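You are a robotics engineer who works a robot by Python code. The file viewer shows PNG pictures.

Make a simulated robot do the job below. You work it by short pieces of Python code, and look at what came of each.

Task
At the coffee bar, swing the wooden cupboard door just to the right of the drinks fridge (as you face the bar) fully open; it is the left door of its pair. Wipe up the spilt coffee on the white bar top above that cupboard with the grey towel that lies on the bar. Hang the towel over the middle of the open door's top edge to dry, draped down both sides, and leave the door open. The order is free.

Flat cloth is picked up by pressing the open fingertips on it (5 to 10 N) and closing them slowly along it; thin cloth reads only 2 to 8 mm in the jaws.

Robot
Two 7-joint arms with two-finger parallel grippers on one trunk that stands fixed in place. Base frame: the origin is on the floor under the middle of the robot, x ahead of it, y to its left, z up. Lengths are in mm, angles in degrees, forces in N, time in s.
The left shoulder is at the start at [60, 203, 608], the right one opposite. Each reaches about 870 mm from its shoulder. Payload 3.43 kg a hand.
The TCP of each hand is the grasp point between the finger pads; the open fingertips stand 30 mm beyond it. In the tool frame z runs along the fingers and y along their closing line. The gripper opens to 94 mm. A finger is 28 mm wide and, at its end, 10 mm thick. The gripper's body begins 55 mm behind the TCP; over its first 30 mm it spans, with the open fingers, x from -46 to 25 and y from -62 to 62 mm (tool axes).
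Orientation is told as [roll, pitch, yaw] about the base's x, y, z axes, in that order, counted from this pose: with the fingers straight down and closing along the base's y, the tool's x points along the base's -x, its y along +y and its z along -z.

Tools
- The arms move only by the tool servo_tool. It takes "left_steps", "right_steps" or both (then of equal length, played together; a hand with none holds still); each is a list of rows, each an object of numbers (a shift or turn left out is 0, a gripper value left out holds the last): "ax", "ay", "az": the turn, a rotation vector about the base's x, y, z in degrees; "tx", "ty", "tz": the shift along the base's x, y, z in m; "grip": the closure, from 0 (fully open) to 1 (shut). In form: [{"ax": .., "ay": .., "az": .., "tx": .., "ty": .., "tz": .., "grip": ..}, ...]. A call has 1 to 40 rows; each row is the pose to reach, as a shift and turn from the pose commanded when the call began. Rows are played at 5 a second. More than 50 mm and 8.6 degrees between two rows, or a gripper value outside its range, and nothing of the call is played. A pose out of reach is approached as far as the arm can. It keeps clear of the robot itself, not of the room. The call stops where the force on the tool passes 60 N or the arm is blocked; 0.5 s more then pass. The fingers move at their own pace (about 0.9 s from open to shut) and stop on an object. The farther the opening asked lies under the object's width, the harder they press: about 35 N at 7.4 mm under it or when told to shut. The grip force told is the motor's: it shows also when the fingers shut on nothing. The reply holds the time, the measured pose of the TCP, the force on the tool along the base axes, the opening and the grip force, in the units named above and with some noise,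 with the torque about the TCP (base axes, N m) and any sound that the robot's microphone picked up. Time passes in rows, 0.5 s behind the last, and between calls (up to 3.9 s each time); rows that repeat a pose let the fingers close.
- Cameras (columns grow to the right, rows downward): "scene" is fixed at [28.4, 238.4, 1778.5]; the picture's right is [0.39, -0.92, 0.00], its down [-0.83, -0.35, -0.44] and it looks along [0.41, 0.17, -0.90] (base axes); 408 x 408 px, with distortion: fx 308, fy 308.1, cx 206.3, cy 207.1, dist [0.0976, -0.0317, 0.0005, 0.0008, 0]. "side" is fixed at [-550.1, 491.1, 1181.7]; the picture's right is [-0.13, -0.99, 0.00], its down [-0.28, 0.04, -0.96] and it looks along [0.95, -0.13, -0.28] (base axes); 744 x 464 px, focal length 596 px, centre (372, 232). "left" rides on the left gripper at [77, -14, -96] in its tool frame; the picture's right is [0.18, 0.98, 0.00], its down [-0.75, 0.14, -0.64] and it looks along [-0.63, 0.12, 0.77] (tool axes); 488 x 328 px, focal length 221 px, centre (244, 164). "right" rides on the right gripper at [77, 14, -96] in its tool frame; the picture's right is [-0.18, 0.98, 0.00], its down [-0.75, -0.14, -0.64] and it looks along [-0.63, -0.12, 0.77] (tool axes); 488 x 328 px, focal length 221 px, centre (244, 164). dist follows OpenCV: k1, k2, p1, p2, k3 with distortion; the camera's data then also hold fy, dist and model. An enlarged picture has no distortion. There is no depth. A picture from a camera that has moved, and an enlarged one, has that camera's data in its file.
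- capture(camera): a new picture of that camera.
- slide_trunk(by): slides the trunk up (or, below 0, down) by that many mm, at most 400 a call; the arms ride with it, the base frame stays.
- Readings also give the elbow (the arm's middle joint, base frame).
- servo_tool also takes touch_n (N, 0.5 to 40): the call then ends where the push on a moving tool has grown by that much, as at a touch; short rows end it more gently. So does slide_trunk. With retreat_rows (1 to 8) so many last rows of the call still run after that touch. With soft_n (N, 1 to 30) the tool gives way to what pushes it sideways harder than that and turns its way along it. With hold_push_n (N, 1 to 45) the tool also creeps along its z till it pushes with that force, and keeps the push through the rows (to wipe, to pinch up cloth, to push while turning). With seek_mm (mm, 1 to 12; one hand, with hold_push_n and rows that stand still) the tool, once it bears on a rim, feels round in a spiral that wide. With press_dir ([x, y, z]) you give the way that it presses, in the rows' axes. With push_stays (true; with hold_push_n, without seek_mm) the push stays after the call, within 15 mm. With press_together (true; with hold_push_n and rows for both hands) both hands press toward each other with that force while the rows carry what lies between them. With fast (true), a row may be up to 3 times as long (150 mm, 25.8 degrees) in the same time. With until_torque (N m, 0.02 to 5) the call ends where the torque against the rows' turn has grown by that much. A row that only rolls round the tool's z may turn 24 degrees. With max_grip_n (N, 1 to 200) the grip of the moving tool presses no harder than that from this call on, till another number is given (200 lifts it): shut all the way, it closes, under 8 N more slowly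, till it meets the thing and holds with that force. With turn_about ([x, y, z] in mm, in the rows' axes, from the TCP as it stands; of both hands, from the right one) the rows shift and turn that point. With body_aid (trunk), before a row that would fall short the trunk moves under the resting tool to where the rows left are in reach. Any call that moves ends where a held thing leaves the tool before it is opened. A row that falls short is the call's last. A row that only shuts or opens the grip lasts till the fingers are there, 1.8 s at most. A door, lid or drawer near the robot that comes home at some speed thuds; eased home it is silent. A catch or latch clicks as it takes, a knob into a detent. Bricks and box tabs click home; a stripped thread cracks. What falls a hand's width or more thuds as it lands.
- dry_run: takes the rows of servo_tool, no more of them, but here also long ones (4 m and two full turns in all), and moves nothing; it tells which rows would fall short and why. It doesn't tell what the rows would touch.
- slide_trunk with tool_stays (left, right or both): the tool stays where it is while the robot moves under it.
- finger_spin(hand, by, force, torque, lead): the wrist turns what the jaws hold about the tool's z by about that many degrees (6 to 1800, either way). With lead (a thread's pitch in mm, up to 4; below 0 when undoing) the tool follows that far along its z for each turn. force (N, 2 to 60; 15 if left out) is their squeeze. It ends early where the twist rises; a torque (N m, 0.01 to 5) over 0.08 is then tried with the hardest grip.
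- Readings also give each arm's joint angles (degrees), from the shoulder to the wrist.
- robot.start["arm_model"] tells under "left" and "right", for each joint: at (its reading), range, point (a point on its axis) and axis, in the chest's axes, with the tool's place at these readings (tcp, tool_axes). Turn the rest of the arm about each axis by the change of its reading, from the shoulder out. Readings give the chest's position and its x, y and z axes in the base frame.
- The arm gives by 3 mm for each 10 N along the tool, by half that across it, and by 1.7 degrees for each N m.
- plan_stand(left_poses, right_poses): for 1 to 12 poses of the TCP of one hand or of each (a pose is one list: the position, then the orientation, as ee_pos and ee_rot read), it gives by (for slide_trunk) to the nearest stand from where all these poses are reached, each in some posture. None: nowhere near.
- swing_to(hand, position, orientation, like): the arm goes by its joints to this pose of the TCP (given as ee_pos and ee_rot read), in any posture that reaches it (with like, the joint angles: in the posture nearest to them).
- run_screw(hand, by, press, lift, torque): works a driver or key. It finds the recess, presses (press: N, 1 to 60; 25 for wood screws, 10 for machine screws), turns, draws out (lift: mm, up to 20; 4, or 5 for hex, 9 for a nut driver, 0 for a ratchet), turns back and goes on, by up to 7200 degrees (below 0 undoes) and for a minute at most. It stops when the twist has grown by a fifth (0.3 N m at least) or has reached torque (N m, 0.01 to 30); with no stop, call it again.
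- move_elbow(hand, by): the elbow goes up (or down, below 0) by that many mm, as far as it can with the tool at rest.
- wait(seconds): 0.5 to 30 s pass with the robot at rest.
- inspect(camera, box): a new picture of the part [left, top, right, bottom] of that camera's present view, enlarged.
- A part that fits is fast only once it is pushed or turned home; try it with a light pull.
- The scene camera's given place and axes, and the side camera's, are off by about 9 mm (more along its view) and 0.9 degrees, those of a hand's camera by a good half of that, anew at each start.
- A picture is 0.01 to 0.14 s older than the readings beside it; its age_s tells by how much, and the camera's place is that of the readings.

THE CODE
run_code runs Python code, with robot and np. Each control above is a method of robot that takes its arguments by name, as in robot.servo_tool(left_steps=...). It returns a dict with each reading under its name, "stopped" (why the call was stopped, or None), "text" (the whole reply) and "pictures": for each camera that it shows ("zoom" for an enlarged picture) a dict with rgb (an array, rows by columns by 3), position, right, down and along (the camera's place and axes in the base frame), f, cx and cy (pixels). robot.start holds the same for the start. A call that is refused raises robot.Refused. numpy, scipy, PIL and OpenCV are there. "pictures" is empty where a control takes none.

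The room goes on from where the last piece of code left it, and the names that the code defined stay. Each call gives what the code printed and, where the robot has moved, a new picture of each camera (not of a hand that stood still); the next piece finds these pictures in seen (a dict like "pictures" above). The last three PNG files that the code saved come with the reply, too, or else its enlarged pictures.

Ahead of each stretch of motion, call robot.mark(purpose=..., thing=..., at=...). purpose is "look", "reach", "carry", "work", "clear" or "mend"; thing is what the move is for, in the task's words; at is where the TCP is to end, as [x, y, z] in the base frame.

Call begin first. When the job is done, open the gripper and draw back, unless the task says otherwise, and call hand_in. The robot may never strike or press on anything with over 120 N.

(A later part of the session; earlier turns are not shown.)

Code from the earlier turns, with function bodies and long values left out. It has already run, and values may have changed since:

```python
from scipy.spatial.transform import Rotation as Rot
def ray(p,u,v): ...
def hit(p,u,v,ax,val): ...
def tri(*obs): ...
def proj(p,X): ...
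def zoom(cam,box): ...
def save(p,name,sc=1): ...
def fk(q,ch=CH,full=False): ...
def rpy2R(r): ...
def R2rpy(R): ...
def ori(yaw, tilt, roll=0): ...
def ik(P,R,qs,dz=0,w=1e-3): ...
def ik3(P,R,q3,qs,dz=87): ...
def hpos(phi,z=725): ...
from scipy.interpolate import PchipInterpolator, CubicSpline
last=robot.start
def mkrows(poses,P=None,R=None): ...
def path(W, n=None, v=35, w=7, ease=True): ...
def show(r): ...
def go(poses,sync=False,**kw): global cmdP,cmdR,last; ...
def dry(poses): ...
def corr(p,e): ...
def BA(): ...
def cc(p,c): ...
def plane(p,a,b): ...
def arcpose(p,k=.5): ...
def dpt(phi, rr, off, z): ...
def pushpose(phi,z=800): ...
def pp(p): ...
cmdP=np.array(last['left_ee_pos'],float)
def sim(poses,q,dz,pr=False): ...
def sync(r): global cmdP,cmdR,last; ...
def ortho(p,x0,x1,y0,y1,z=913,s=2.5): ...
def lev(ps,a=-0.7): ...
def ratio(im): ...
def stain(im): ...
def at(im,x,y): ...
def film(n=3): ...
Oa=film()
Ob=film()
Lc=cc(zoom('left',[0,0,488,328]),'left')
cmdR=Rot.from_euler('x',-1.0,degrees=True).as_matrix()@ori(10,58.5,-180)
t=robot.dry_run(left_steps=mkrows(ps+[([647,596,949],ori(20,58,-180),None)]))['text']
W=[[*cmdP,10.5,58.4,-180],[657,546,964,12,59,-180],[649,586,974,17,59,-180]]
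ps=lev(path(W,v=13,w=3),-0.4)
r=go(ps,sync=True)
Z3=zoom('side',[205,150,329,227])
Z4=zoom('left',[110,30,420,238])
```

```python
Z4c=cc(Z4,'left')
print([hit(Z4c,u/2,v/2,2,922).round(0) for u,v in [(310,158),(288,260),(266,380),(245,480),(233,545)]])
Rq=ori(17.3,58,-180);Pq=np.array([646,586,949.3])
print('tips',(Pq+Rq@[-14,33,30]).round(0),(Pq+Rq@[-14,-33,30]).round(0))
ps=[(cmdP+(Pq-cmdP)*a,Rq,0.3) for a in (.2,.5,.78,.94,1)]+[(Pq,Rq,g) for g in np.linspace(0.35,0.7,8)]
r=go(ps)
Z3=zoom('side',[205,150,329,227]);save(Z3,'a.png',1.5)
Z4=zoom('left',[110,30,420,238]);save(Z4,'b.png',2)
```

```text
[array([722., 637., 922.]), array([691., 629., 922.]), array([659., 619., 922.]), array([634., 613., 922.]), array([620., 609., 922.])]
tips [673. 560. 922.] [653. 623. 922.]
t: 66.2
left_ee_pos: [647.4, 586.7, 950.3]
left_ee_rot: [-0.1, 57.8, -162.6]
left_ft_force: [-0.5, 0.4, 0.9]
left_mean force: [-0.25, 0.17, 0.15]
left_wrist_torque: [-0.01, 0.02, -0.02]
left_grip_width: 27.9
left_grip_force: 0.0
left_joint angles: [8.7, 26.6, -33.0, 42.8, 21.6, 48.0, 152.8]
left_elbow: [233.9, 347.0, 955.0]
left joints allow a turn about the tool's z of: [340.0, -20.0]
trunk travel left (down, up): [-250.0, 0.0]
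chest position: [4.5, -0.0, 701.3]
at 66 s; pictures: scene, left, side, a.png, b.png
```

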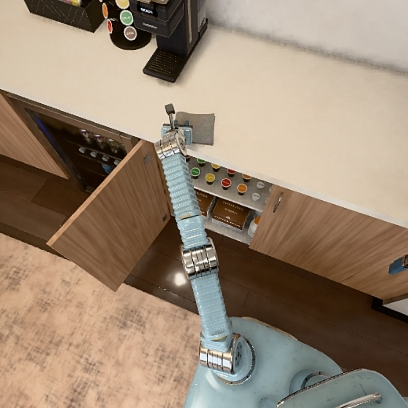

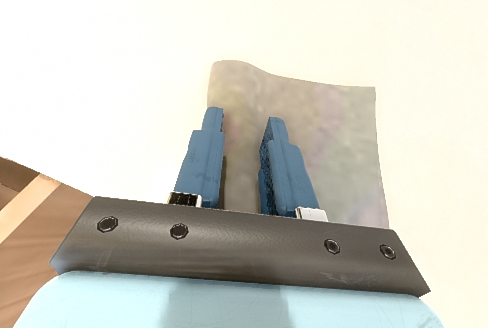

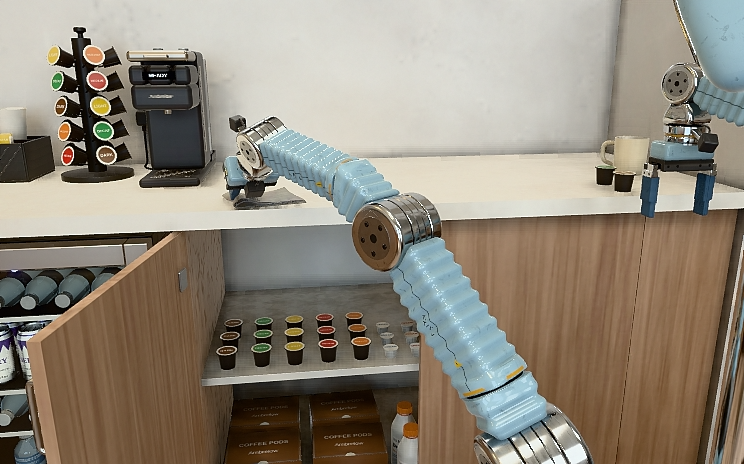

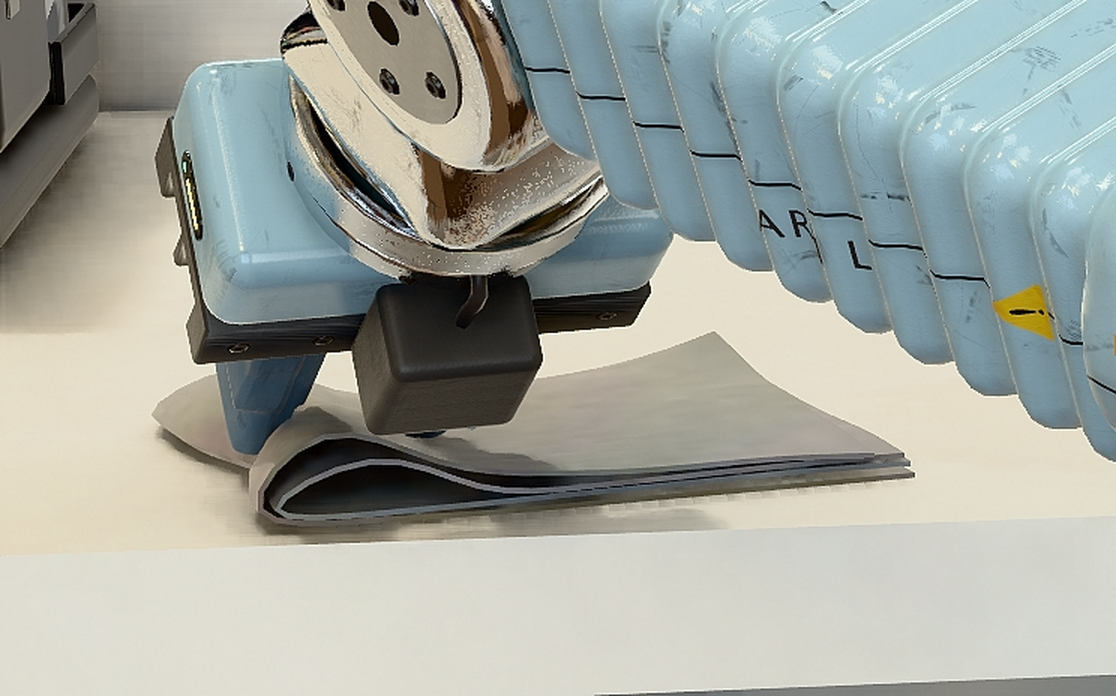

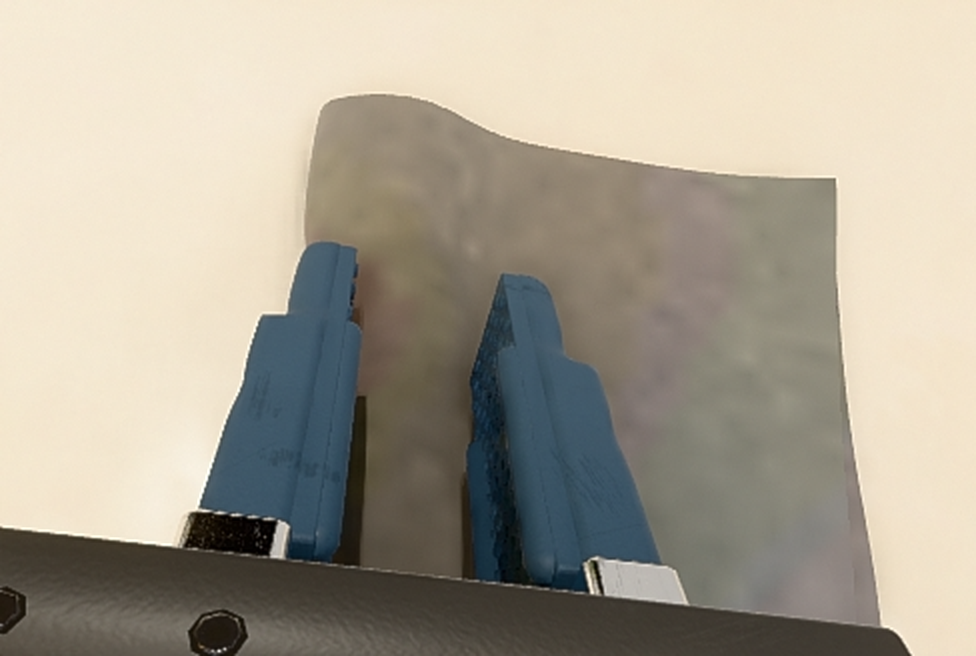

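```python
Pq2=Pq+[0,0,-1.5]
ps=[(Pq2,Rq,g) for g in (0.72,0.76,0.81,0.86,0.92,1.0,1.0)]
r=go(ps)
Z3=zoom('side',[205,150,329,227]);save(Z3,'a.png',1.5)
Z4=zoom('left',[110,30,420,238]);save(Z4,'b.png',2)
```

```text
t: 68.5
left_ee_pos: [644.9, 587.0, 949.1]
left_ee_rot: [-0.9, 58.5, -163.4]
left_ft_force: [-0.3, 2.5, 7.1]
left_mean force: [-0.06, 1.96, 4.69]
left_wrist_torque: [0.05, -0.07, 0.03]
left_grip_width: 7.9
left_grip_force: 29.8
left_joint angles: [8.1, 25.8, -32.9, 44.6, 21.4, 46.4, 152.1]
left_elbow: [231.0, 345.5, 957.5]
left joints allow a turn about the tool's z of: [340.0, -20.0]
trunk travel left (down, up): [-250.0, 0.0]
chest position: [4.2, -0.1, 701.3]
at 69 s; pictures: scene, left, side, a.png, b.png
```

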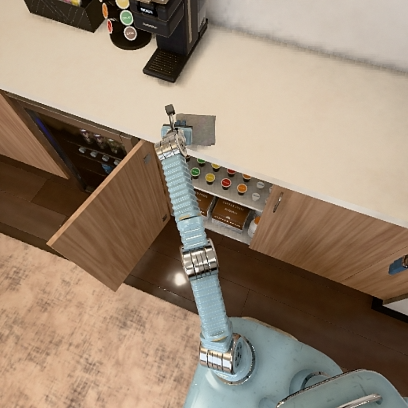

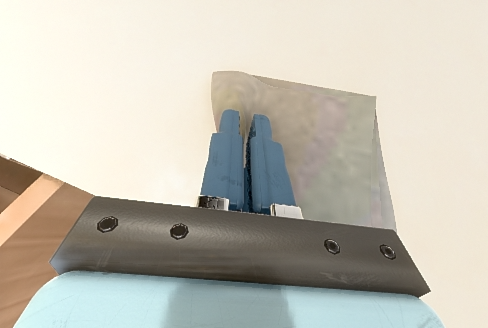

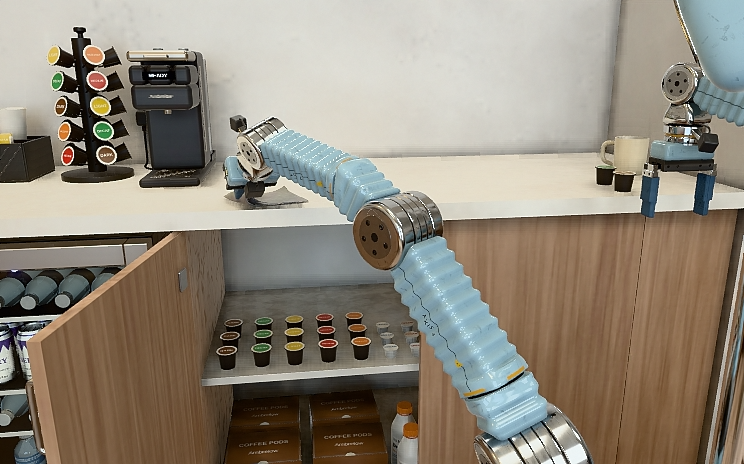

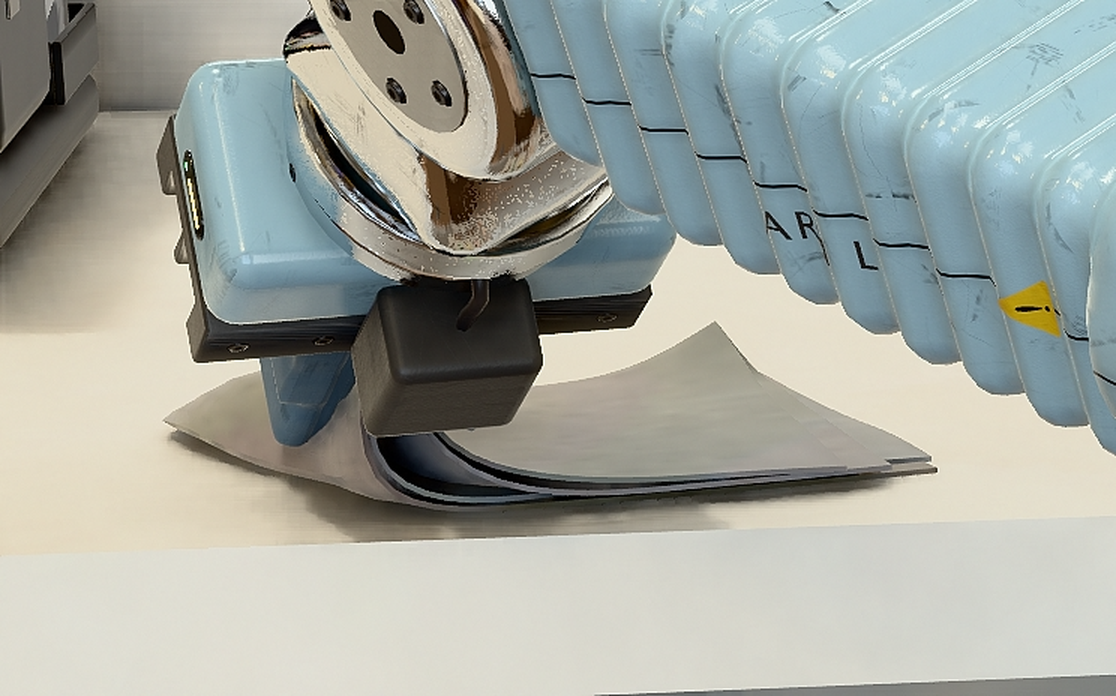

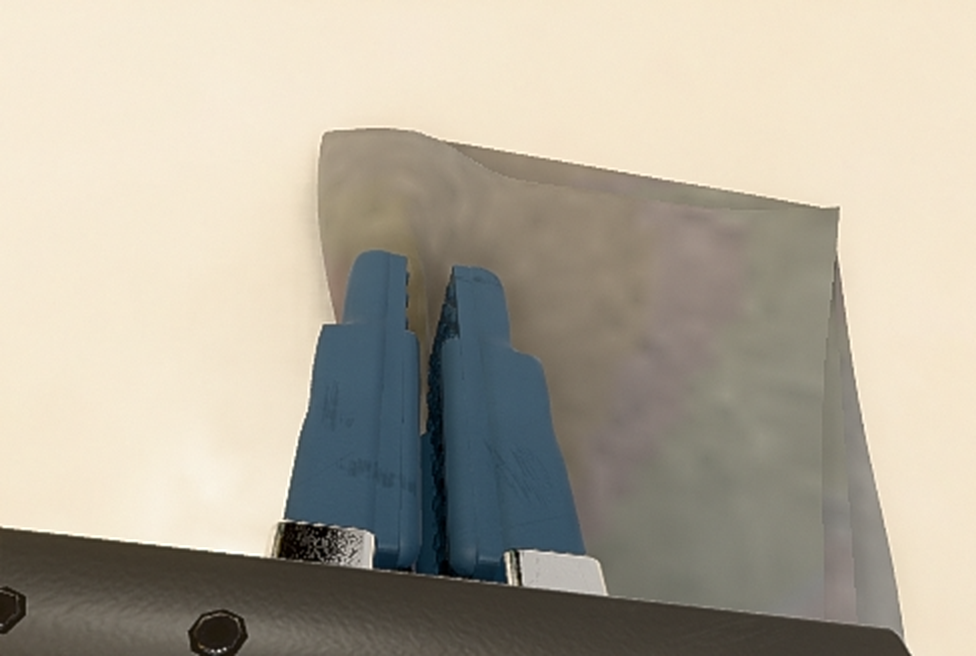

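```python
CT=np.array([-14,0,30.])
def hang(x,y,z,psi,beta,t=58,g=None):
    d=np.array([np.cos(np.radians(psi)),np.sin(np.radians(psi)),0])
    R=Rot.from_rotvec(d*np.radians(beta)).as_matrix()@ori(psi,t,-180)
    return (np.array([x,y,z])-R@CT,R,g)
def hpath(W,v=25,w=6):
    W=np.array(W,float)
    seg=[max(np.linalg.norm(W[i+1,:3]-W[i,:3])/v,np.linalg.norm(W[i+1,3:6]-W[i,3:6])/w,0.2) for i in range(len(W)-1)]
    s=np.r_[0,np.cumsum(seg)];f=PchipInterpolator(s,W);ss=np.linspace(0,s[-1],400);X=f(ss)
    c=np.r_[0,np.cumsum([max(np.linalg.norm(X[i+1,:3]-X[i,:3])/v,np.linalg.norm(X[i+1,3:6]-X[i,3:6])/w,1e-6) for i in range(399)])]
    n=max(int(np.ceil(c[-1]))+3,6);wt=np.ones(n);wt[0]=wt[-1]=.25;wt[1]=wt[-2]=.5;wt[2]=wt[-3]=.8
    return [hang(*y) for y in f(np.interp(np.cumsum(wt)/wt.sum()*c[-1],c,ss))]
C0=cmdP+cmdR@CT;print(C0)
W=[[*C0,17.3,0,58],[650,572,965,17,12,60],[610,550,1040,14,42,62],[520,600,1070,2,60,60],[400,690,1055,-10,64,58]]
ps=hpath(W,v=22);print(len(ps));dry(ps)
sim(ps,np.array(last['left_joint angles']),87,True)
```

```text
[663.20724638 591.35946043 920.02974873]
23
every row is in reach
[645. 583. 952.] 0.0 [  8.  28. -33.  40.  21.  49. 153.] [242. 347. 951.]
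[643. 578. 962.] 0.0 [  6.  27. -35.  42.  19.  48. 153.] [238. 341. 957.]
[639. 569. 976.] 0.0 [  2.  25. -36.  43.  15.  47. 153.] [231. 332. 966.]
[633. 560. 994.] 0.0 [ -3.  23. -39.  45.   9.  45. 153.] [223. 322. 975.]
[ 627.  552. 1010.] 0.0 [ -7.  22. -41.  47.   3.  44. 152.] [215. 313. 983.]
[ 621.  544. 1024.] 0.0 [-12.  20. -44.  49.  -2.  42. 151.] [207. 305. 990.]
[ 615.  537. 1037.] 0.0 [-16.  19. -46.  51.  -8.  41. 150.] [198. 299. 997.]
[ 607.  532. 1048.] 0.0 [-21.  17. -48.  53. -14.  39. 149.] [ 187.  295. 1003.]
[ 597.  528. 1059.] 0.0 [-26.  15. -50.  56. -21.  38. 149.] [ 172.  293. 1009.]
[ 581.  531. 1067.] 0.0 [-30.  11. -51.  60. -27.  36. 147.] [ 151.  299. 1014.]
[ 563.  539. 1074.] 0.0 [-32.   7. -51.  63. -32.  34. 143.] [ 130.  309. 1016.]
[ 545.  549. 1078.] 0.0 [-33.   3. -50.  66. -34.  33. 138.] [ 110.  321. 1016.]
[ 527.  560. 1082.] 0.0 [-34.  -1. -49.  67. -35.  33. 133.] [  91.  333. 1013.]
[ 509.  572. 1083.] 0.0 [-35.  -5. -50.  69. -34.  32. 127.] [  73.  344. 1010.]
[ 490.  583. 1083.] 0.0 [-36.  -8. -50.  70. -33.  33. 122.] [  56.  356. 1004.]
[ 472.  595. 1083.] 0.0 [-38. -12. -51.  70. -32.  33. 117.] [ 41. 368. 998.]
[ 454.  608. 1082.] 0.0 [-40. -15. -52.  70. -32.  35. 112.] [ 27. 380. 989.]
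[ 437.  621. 1080.] 0.0 [-42. -19. -53.  70. -31.  36. 108.] [ 14. 393. 980.]
[ 420.  634. 1078.] 0.0 [-44. -22. -53.  69. -31.  38. 103.] [  4. 404. 970.]
[ 403.  647. 1075.] 0.0 [-46. -25. -54.  68. -31.  41. 100.] [ -5. 415. 959.]
[ 390.  658. 1071.] 0.0 [-47. -27. -54.  67. -31.  43.  97.] [-11. 423. 951.]
[ 382.  665. 1069.] 0.0 [-48. -28. -54.  66. -31.  44.  95.] [-15. 428. 946.]
[ 378.  669. 1067.] 0.0 [-48. -29. -54.  66. -31.  44.  94.] [-16. 431. 943.]
at 69 s; pictures: scene, side
```

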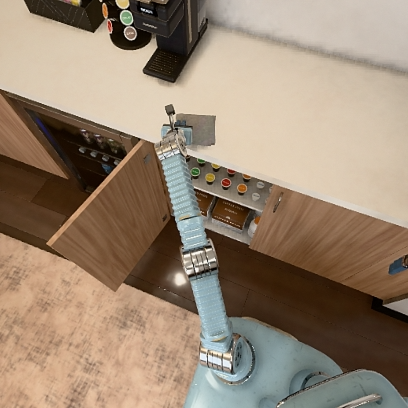

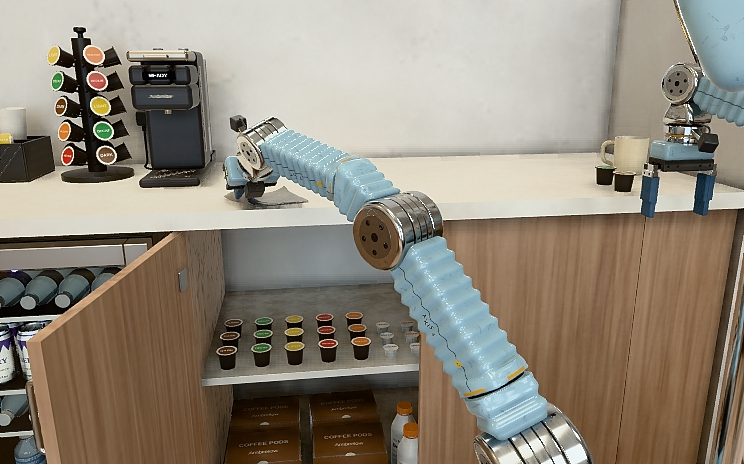

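```python
robot.mark(purpose='carry',thing='grey towel',at=[360,740,910])
W=[[*C0,17.3,0,58],[652,572,965,17,12,60],[628,548,1030,15,38,63],[612,545,1065,13,52,64]]
ps=hpath(W,v=18);dry(ps)
r=go(ps)
Z3=zoom('side',[190,60,400,230]);save(Z3,'a.png',1.5)
F3=zoom('scene',[130,70,250,190]);save(F3,'b.png',2)
```

```text
every row is in reach
t: 71.5
left_ee_pos: [597.4, 519.7, 1081.5]
left_ee_rot: [-70.8, 33.4, 134.8]
left_ft_force: [0.1, 0.5, -0.1]
left_wrist_torque: [-0.03, 0.0, 0.0]
left_grip_width: 7.0
left_grip_force: 24.7
left_joint angles: [-33.5, 12.1, -54.1, 60.6, -30.3, 32.8, 145.9]
left_elbow: [154.0, 292.5, 1013.2]
left joints allow a turn about the tool's z of: [330.0, -70.0]
trunk travel left (down, up): [-250.0, 0.0]
chest position: [4.3, -0.1, 701.2]
at 72 s; pictures: scene, left, side, a.png, b.png
```

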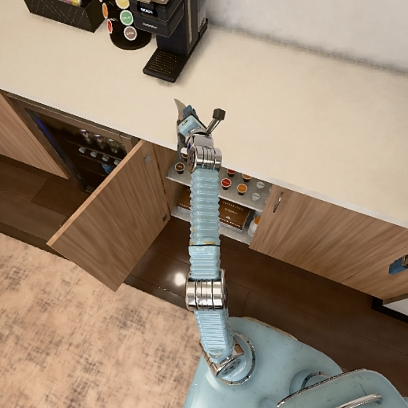

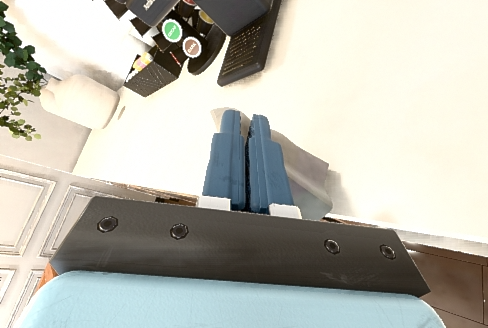

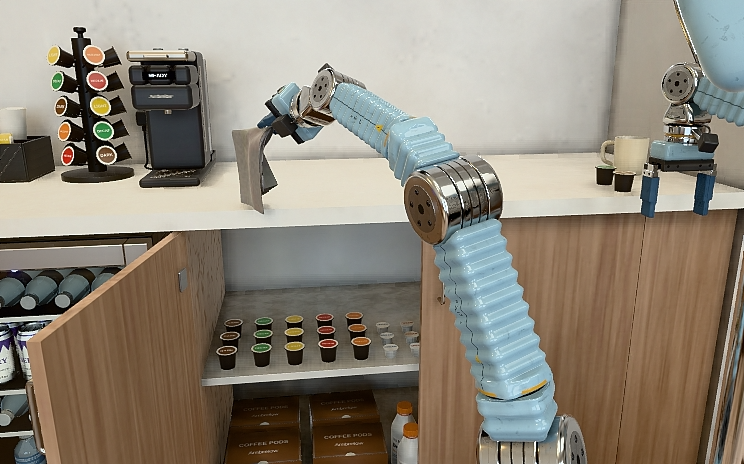

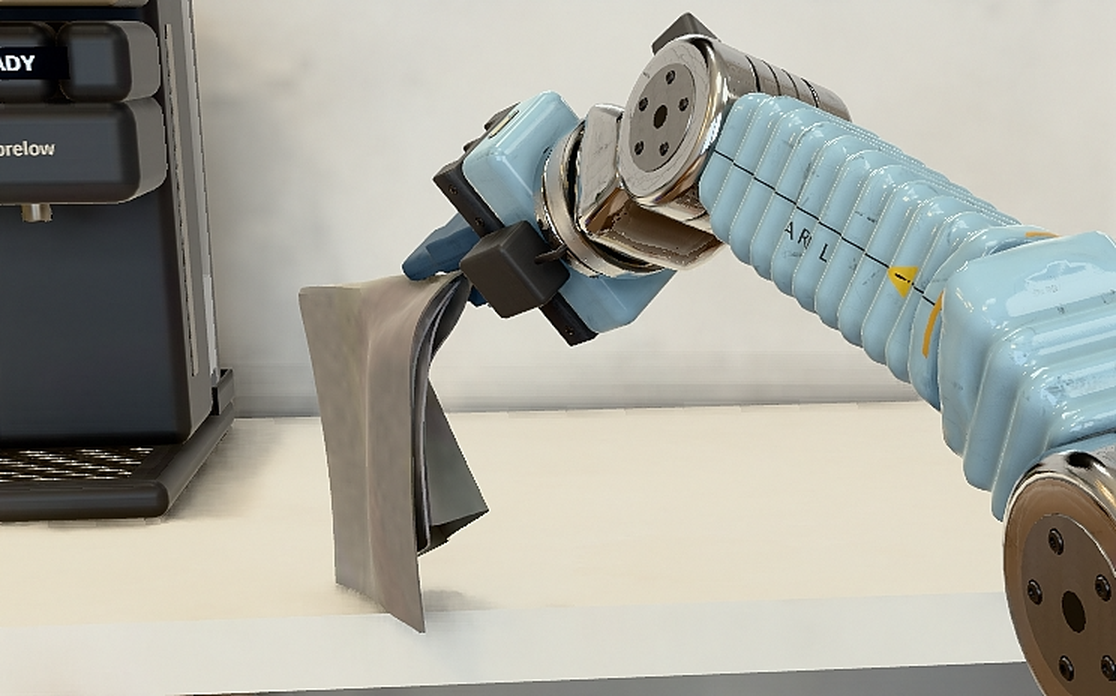

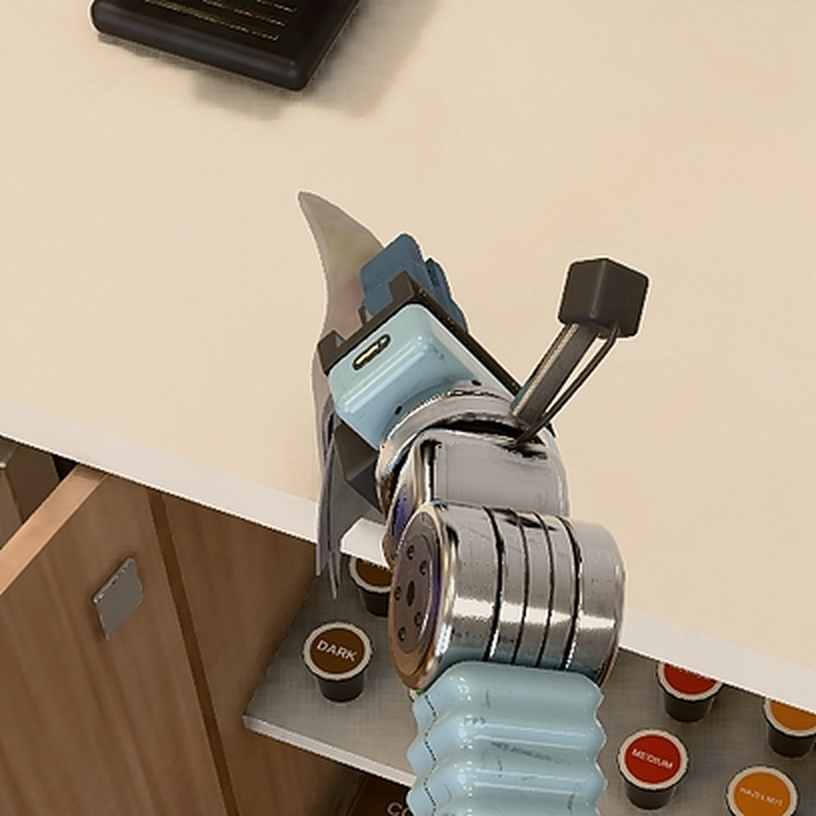

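```python
Z3=zoom('side',[195,145,319,222]);save(Z3,'a.png',2)
Z4=zoom('left',[240,110,380,230]);save(Z4,'b.png',2.5)
O=ortho(cc(zoom('scene',[150,60,340,250]),'scene'),580,860,100,680,s=2);save(O,'c.png')
```

```text
at 76 s; pictures: a.png, b.png, c.png
```

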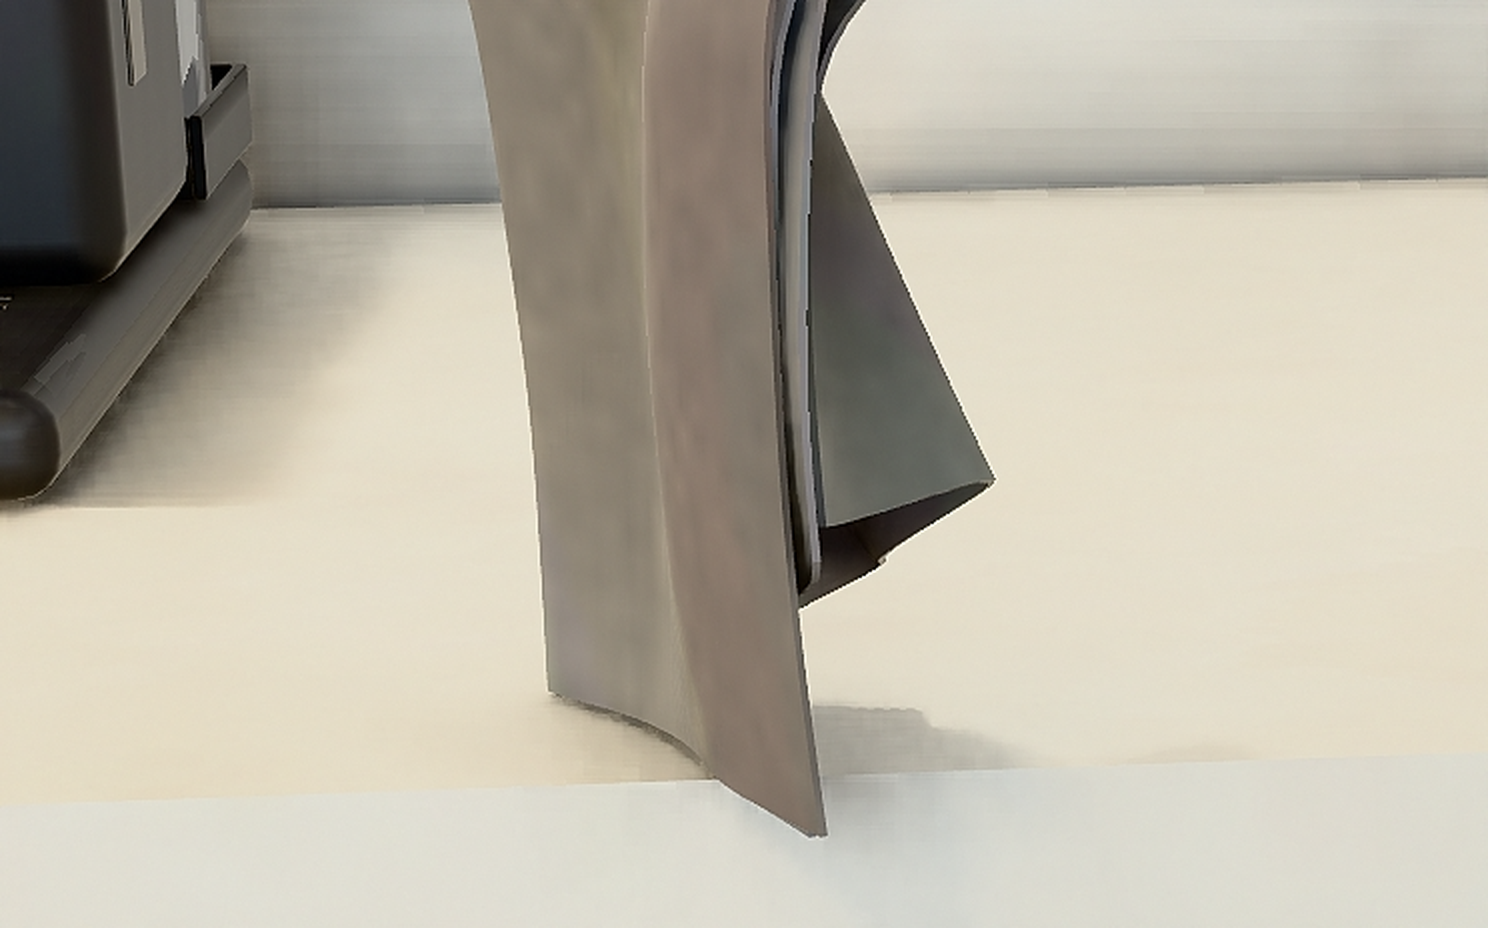

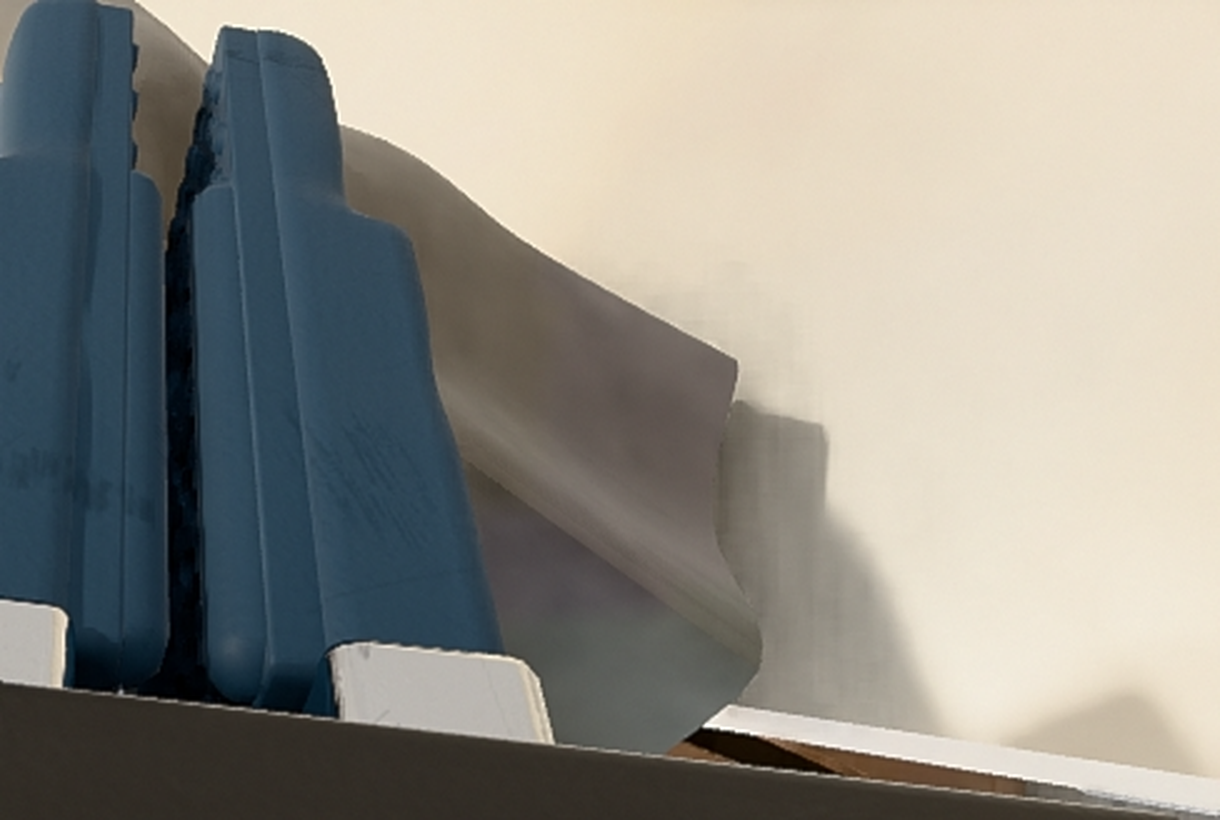

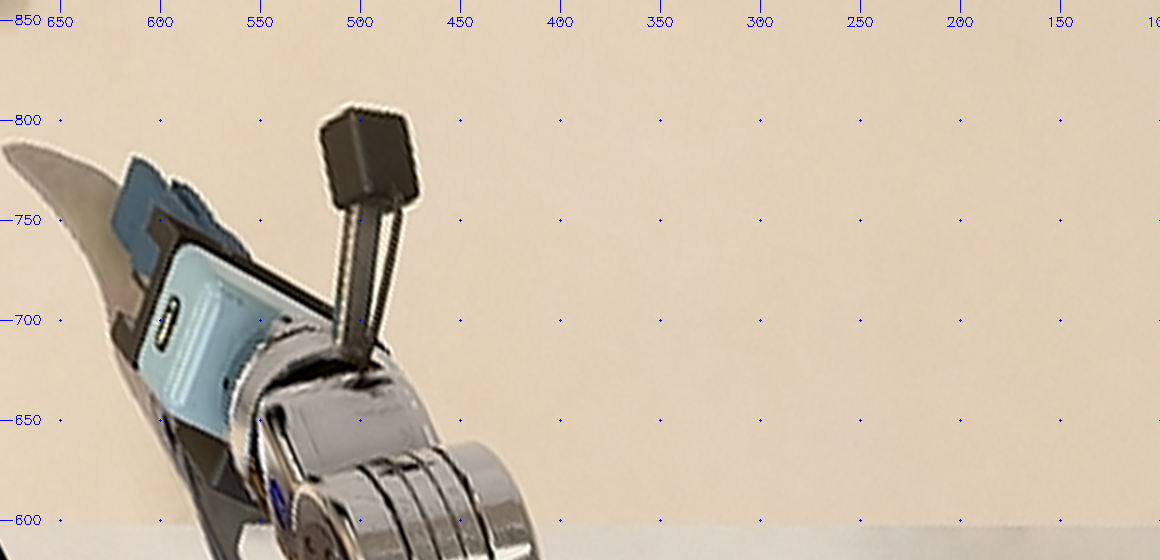

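```python
DC=dpt(99.8,249,9,874);dn=np.array([np.sin(np.radians(9.8)),np.cos(np.radians(9.8)),0]);dd=np.array([dn[1],-dn[0],0]);print(DC)
def dp(a,n_,h): return DC+a*dd+n_*dn+[0,0,h]
def todoor(X): X=np.array(X)-DC;return np.array([X@dd,X@dn,X[2]]).round(0)
W=[[612,545,1065,13,52,64],[560,570,1076,7,58,62],[440,680,1066,-10,68,59],[*dp(0,15,174),-17,72,58]]
ps=hpath(W,v=22);t=robot.dry_run(left_steps=mkrows(ps+[hang(*dp(0,15,128),-17,62),hang(*dp(0,-25,120),-17,50),hang(*dp(0,-15,25),-15,25)]))['text'];print(t)
print(sim(ps,np.array(last['left_joint angles']),87))
if 'every row' in t:
    r=go(ps)
    Z3=zoom('side',[30,100,270,310]);save(Z3,'a.png',1.5)
    F3=zoom('scene',[40,105,160,225]);save(F3,'b.png',2)
```

```text
[375.10154779 756.51349421 874.        ]
every row is in reach
(array([-72.46558329, -36.87763705, -64.05699957,  40.3446401 ,
       -32.3127389 ,  58.86083888,  69.21335621]), np.float64(0.0009187798929791853))
t: 80.7
left_ee_pos: [353.5, 752.3, 1057.5]
left_ee_rot: [-80.1, 15.3, 106.5]
left_ft_force: [-0.1, 0.1, -0.5]
left_wrist_torque: [-0.04, 0.05, 0.01]
left_grip_width: 6.5
left_grip_force: 24.7
left_joint angles: [-70.0, -37.3, -63.2, 42.5, -31.2, 57.8, 69.3]
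left_elbow: [23.0, 482.6, 893.1]
left joints allow a turn about the tool's z of: [250.0, -110.0]
trunk travel left (down, up): [-250.0, 0.0]
chest position: [4.0, 0.3, 701.0]
at 82 s; pictures: scene, left, side, a.png, b.png
```

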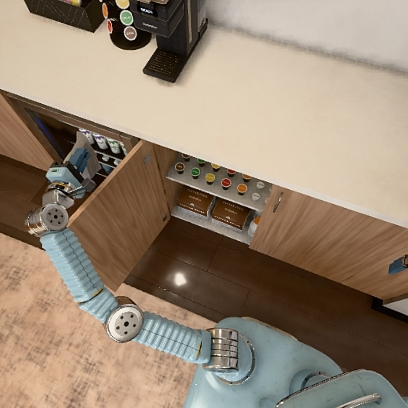

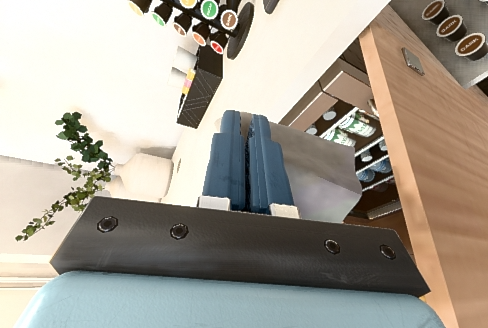

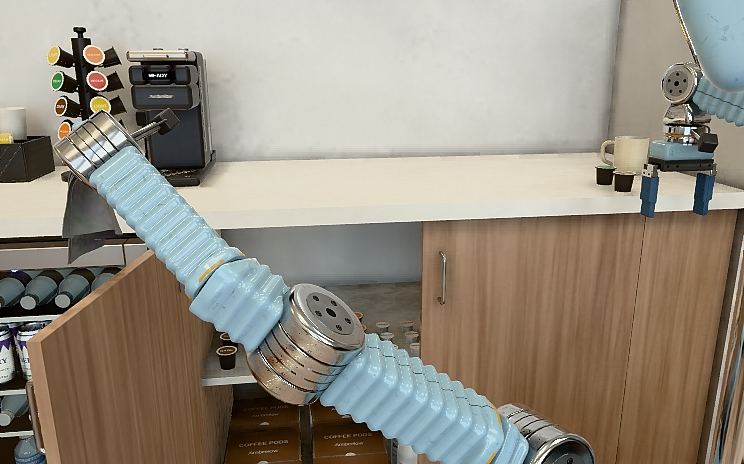

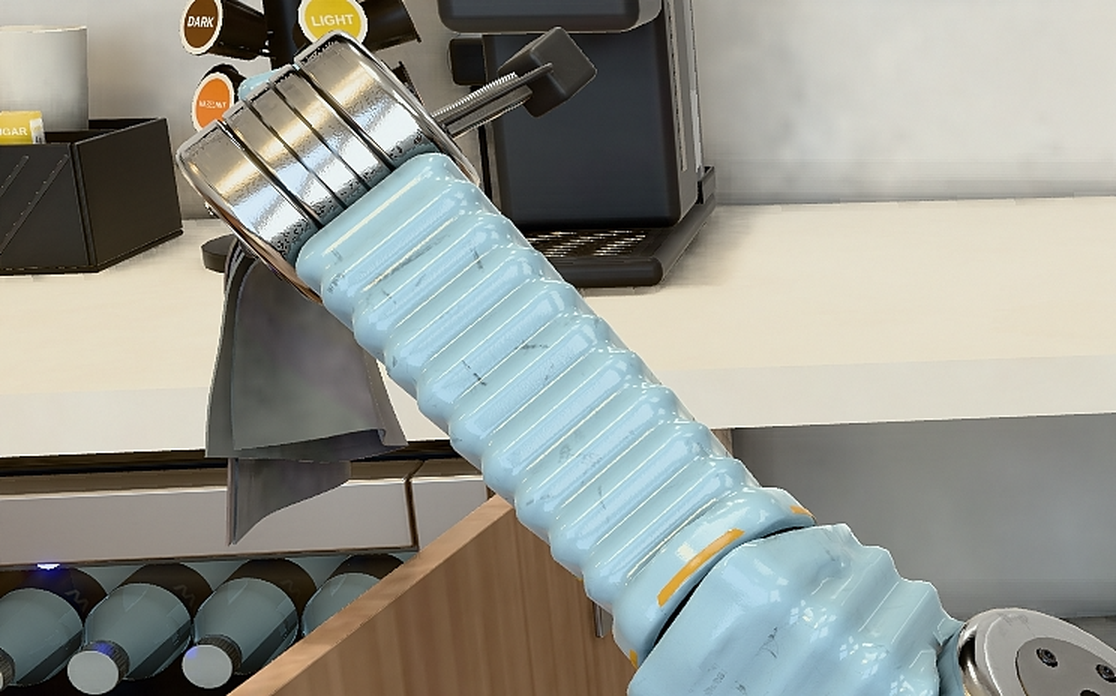

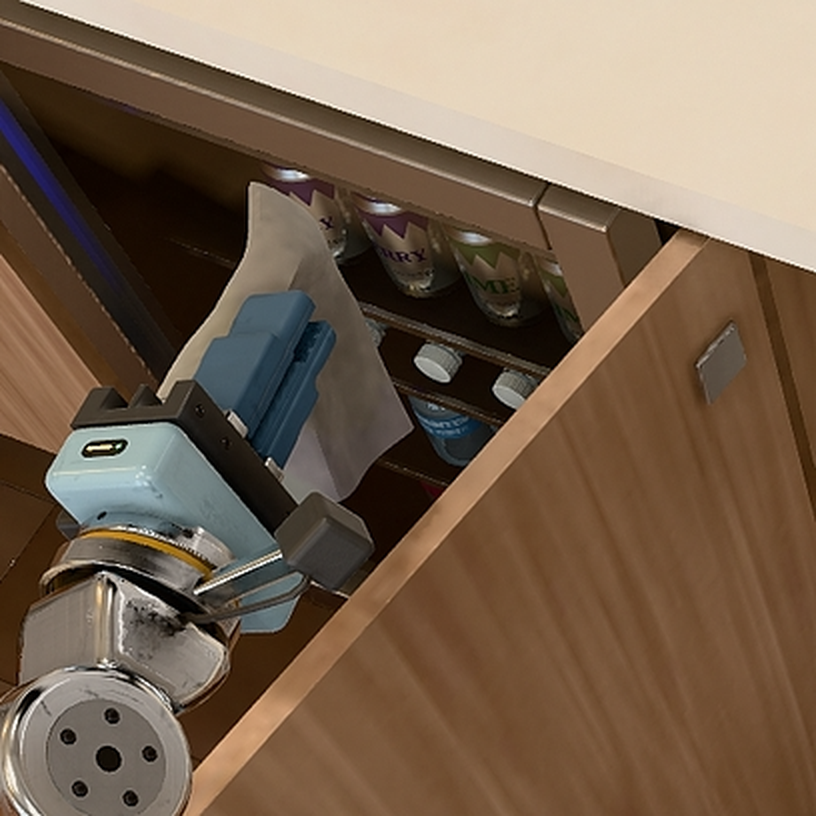

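```python
Z3=cc(zoom('side',[35,195,159,272]),'side');save(Z3,'a.png',2)
Z4=cc(zoom('left',[290,120,430,240]),'left');save(Z4,'b.png',2.5)
```

```text
at 86 s; pictures: a.png, b.png
```

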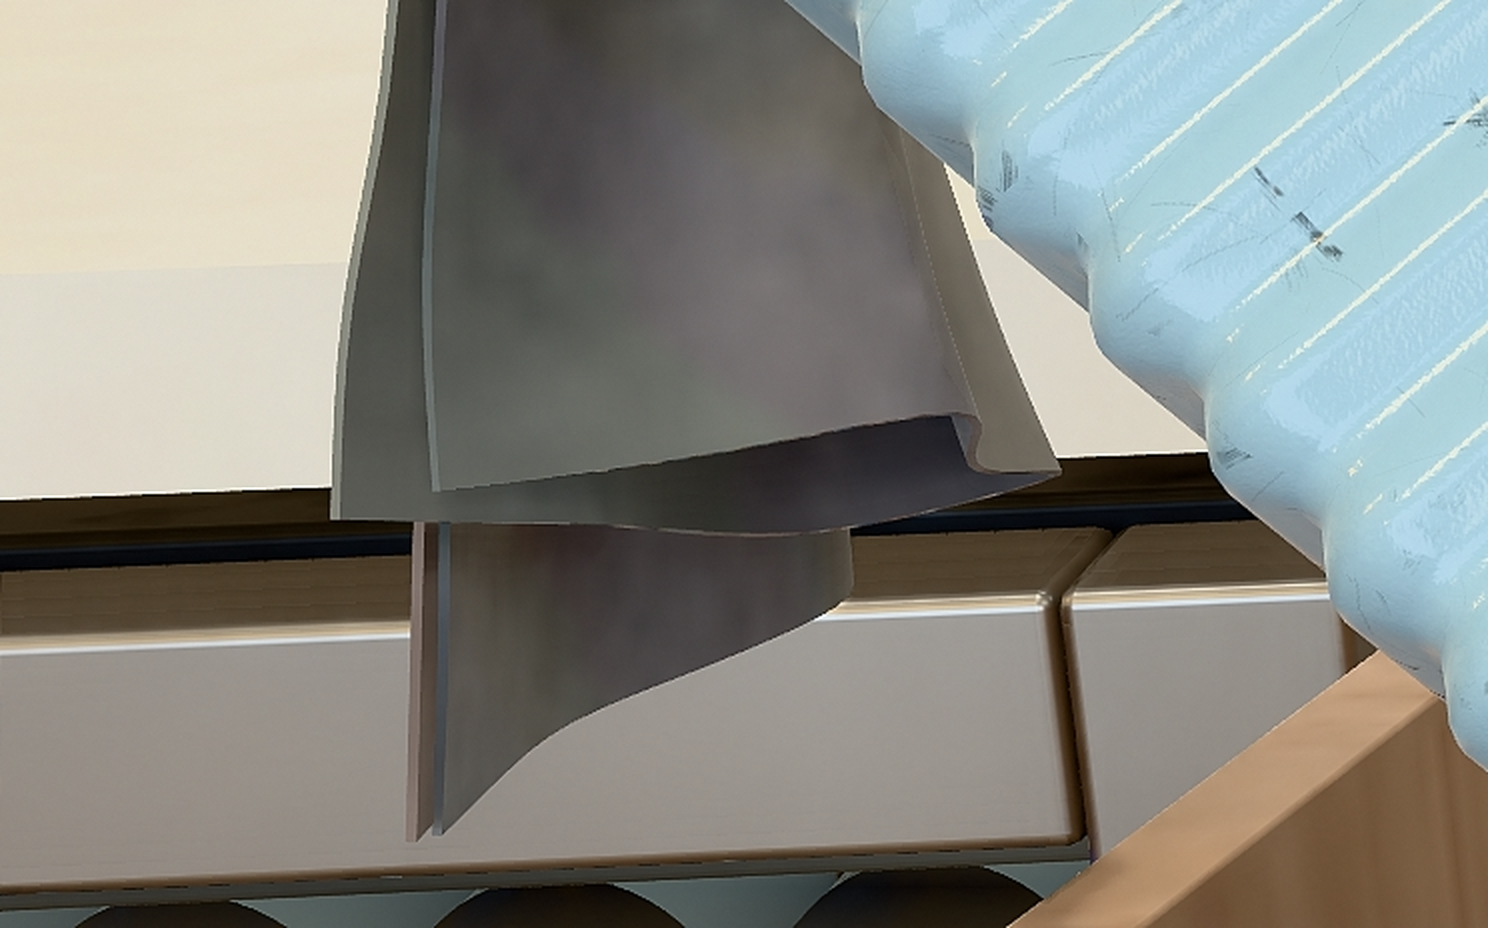

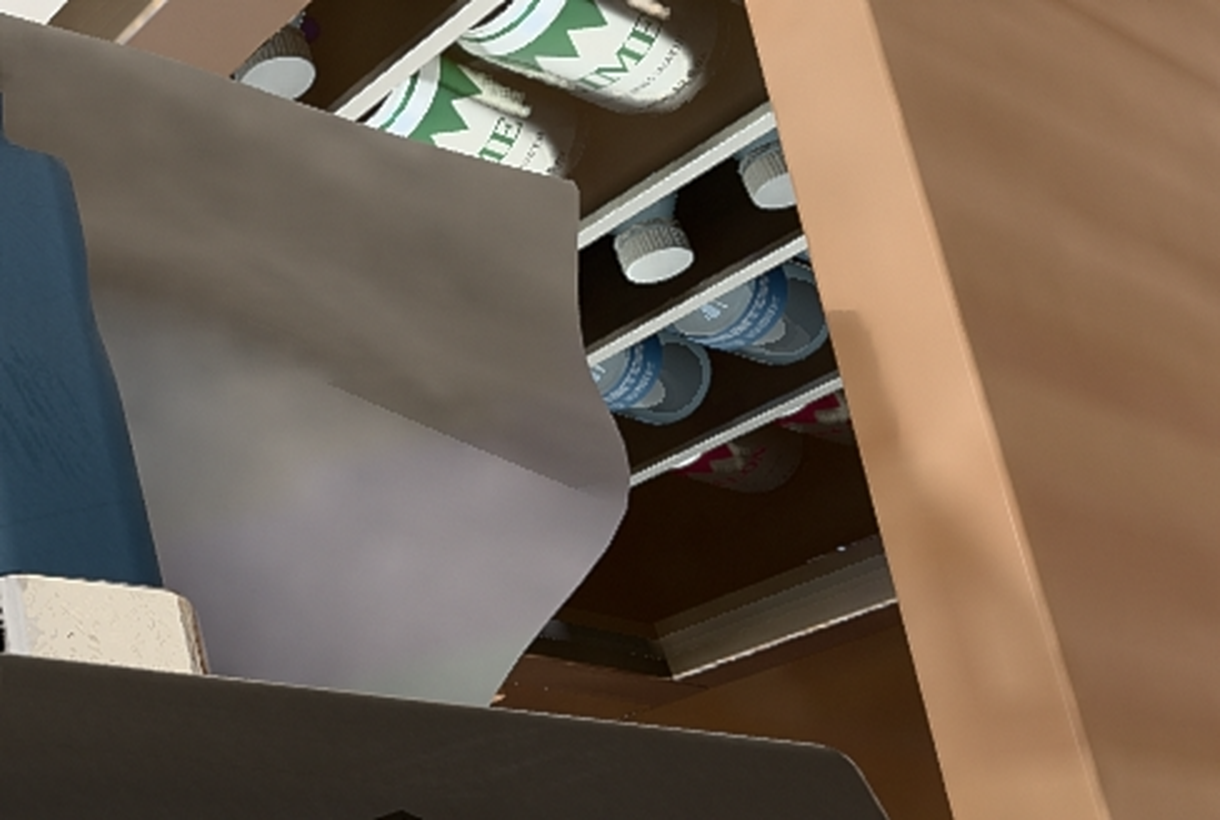

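```python
X,e=tri((Z3,1060/2,471/2),(Z4,577/2.5,183/2.5));print('short far corner',todoor(X),e)
X,e=tri((Z3,965/2,415/2),(Z4,628/2.5,505/2.5));print('short bulge',todoor(X),e)
def hitd(p,u,v,a):
    o,d=ray(p,u,v);t=(a-(o-DC)@dd)/(d@dd);return todoor(o+d*t)
for nm,u,v,As in [('ply2 near',331,519,(-85,-70,-55)),('ply1 near',436,491,(-85,-70,-55)),('ply2 mid',770,535,(-20,0,20)),('long near',420,838,(-80,-65,-50)),('long mid',600,708,(-30,-15,0)),('long far',850,597,(30,45,60))]:
    print(nm,[hitd(Z3,u/2,v/2,a) for a in As])
print('C',todoor(np.array(last['left_ee_pos'])+rpy2R(last['left_ee_rot'])@CT))
print('door edges',[todoor(hit(Z4,u/2.5,v/2.5,2,874)) for u,v in [(745,0),(955,818),(868,0),(1108,818)]],[todoor(hit(Z3,u/2,v/2,2,874)) for u,v in [(1008,927),(1140,927)]])
```

```text
short far corner [35. 11. 50.] [0.2, 0.2]
short bulge [-20.  -4.  73.] [0.3, 0.3]
ply2 near [array([-85.,  40.,  78.]), array([-70.,  49.,  74.]), array([-55.,  58.,  69.])]
ply1 near [array([-85.,  27.,  82.]), array([-70.,  36.,  77.]), array([-55.,  44.,  73.])]
ply2 mid [array([-20.,  22.,  57.]), array([ 0., 33., 51.]), array([20., 43., 45.])]
long near [array([-80.,  38.,  37.]), array([-65.,  47.,  32.]), array([-50.,  56.,  27.])]
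long mid [array([-30.,  42.,  38.]), array([-15.,  50.,  33.]), array([-0., 58., 28.])]
long far [array([30., 39., 34.]), array([45., 47., 29.]), array([60., 54., 25.])]
C [  1.  16. 175.]
door edges [array([84.,  7.,  0.]), array([-47.,   7.,   0.]), array([ 73., -10.,   0.]), array([-48., -10.,   0.])] [array([-5.,  6.,  0.]), array([ -5., -12.,   0.])]
at 86 s; pictures: none, as the robot has not moved
```

```python
W=[[*dp(0,15,174),-17,72,58],[*dp(12,10,135),-16,72,58],[*dp(14,-5,128),-15,72,58],[*dp(14,-26,125),-15,72,58],[*dp(14,-46,116),-15,72,58],[*dp(14,-62,108),-15,72,58]]
ps=hpath(W,v=9);dry(ps)
r=go(ps)
Z3=cc(zoom('side',[50,190,210,320]),'side');save(Z3,'a.png',2)
F3=zoom('scene',[55,120,165,230]);save(F3,'b.png',2)
```

```text
every row is in reach
t: 94.8
left_ee_pos: [355.6, 672.5, 990.3]
left_ee_rot: [-80.2, 15.1, 108.0]
left_ft_force: [-0.5, 0.4, -0.1]
left_wrist_torque: [-0.02, -0.01, 0.0]
left_grip_width: 6.5
left_grip_force: 25.1
left_joint angles: [-42.2, -43.4, -50.5, 85.3, -33.2, 33.2, 82.3]
left_elbow: [-83.3, 450.8, 884.7]
left joints allow a turn about the tool's z of: [270.0, -150.0]
trunk travel left (down, up): [-250.0, 0.0]
chest position: [2.9, 0.8, 701.5]
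at 96 s; pictures: scene, left, side, a.png, b.png
```

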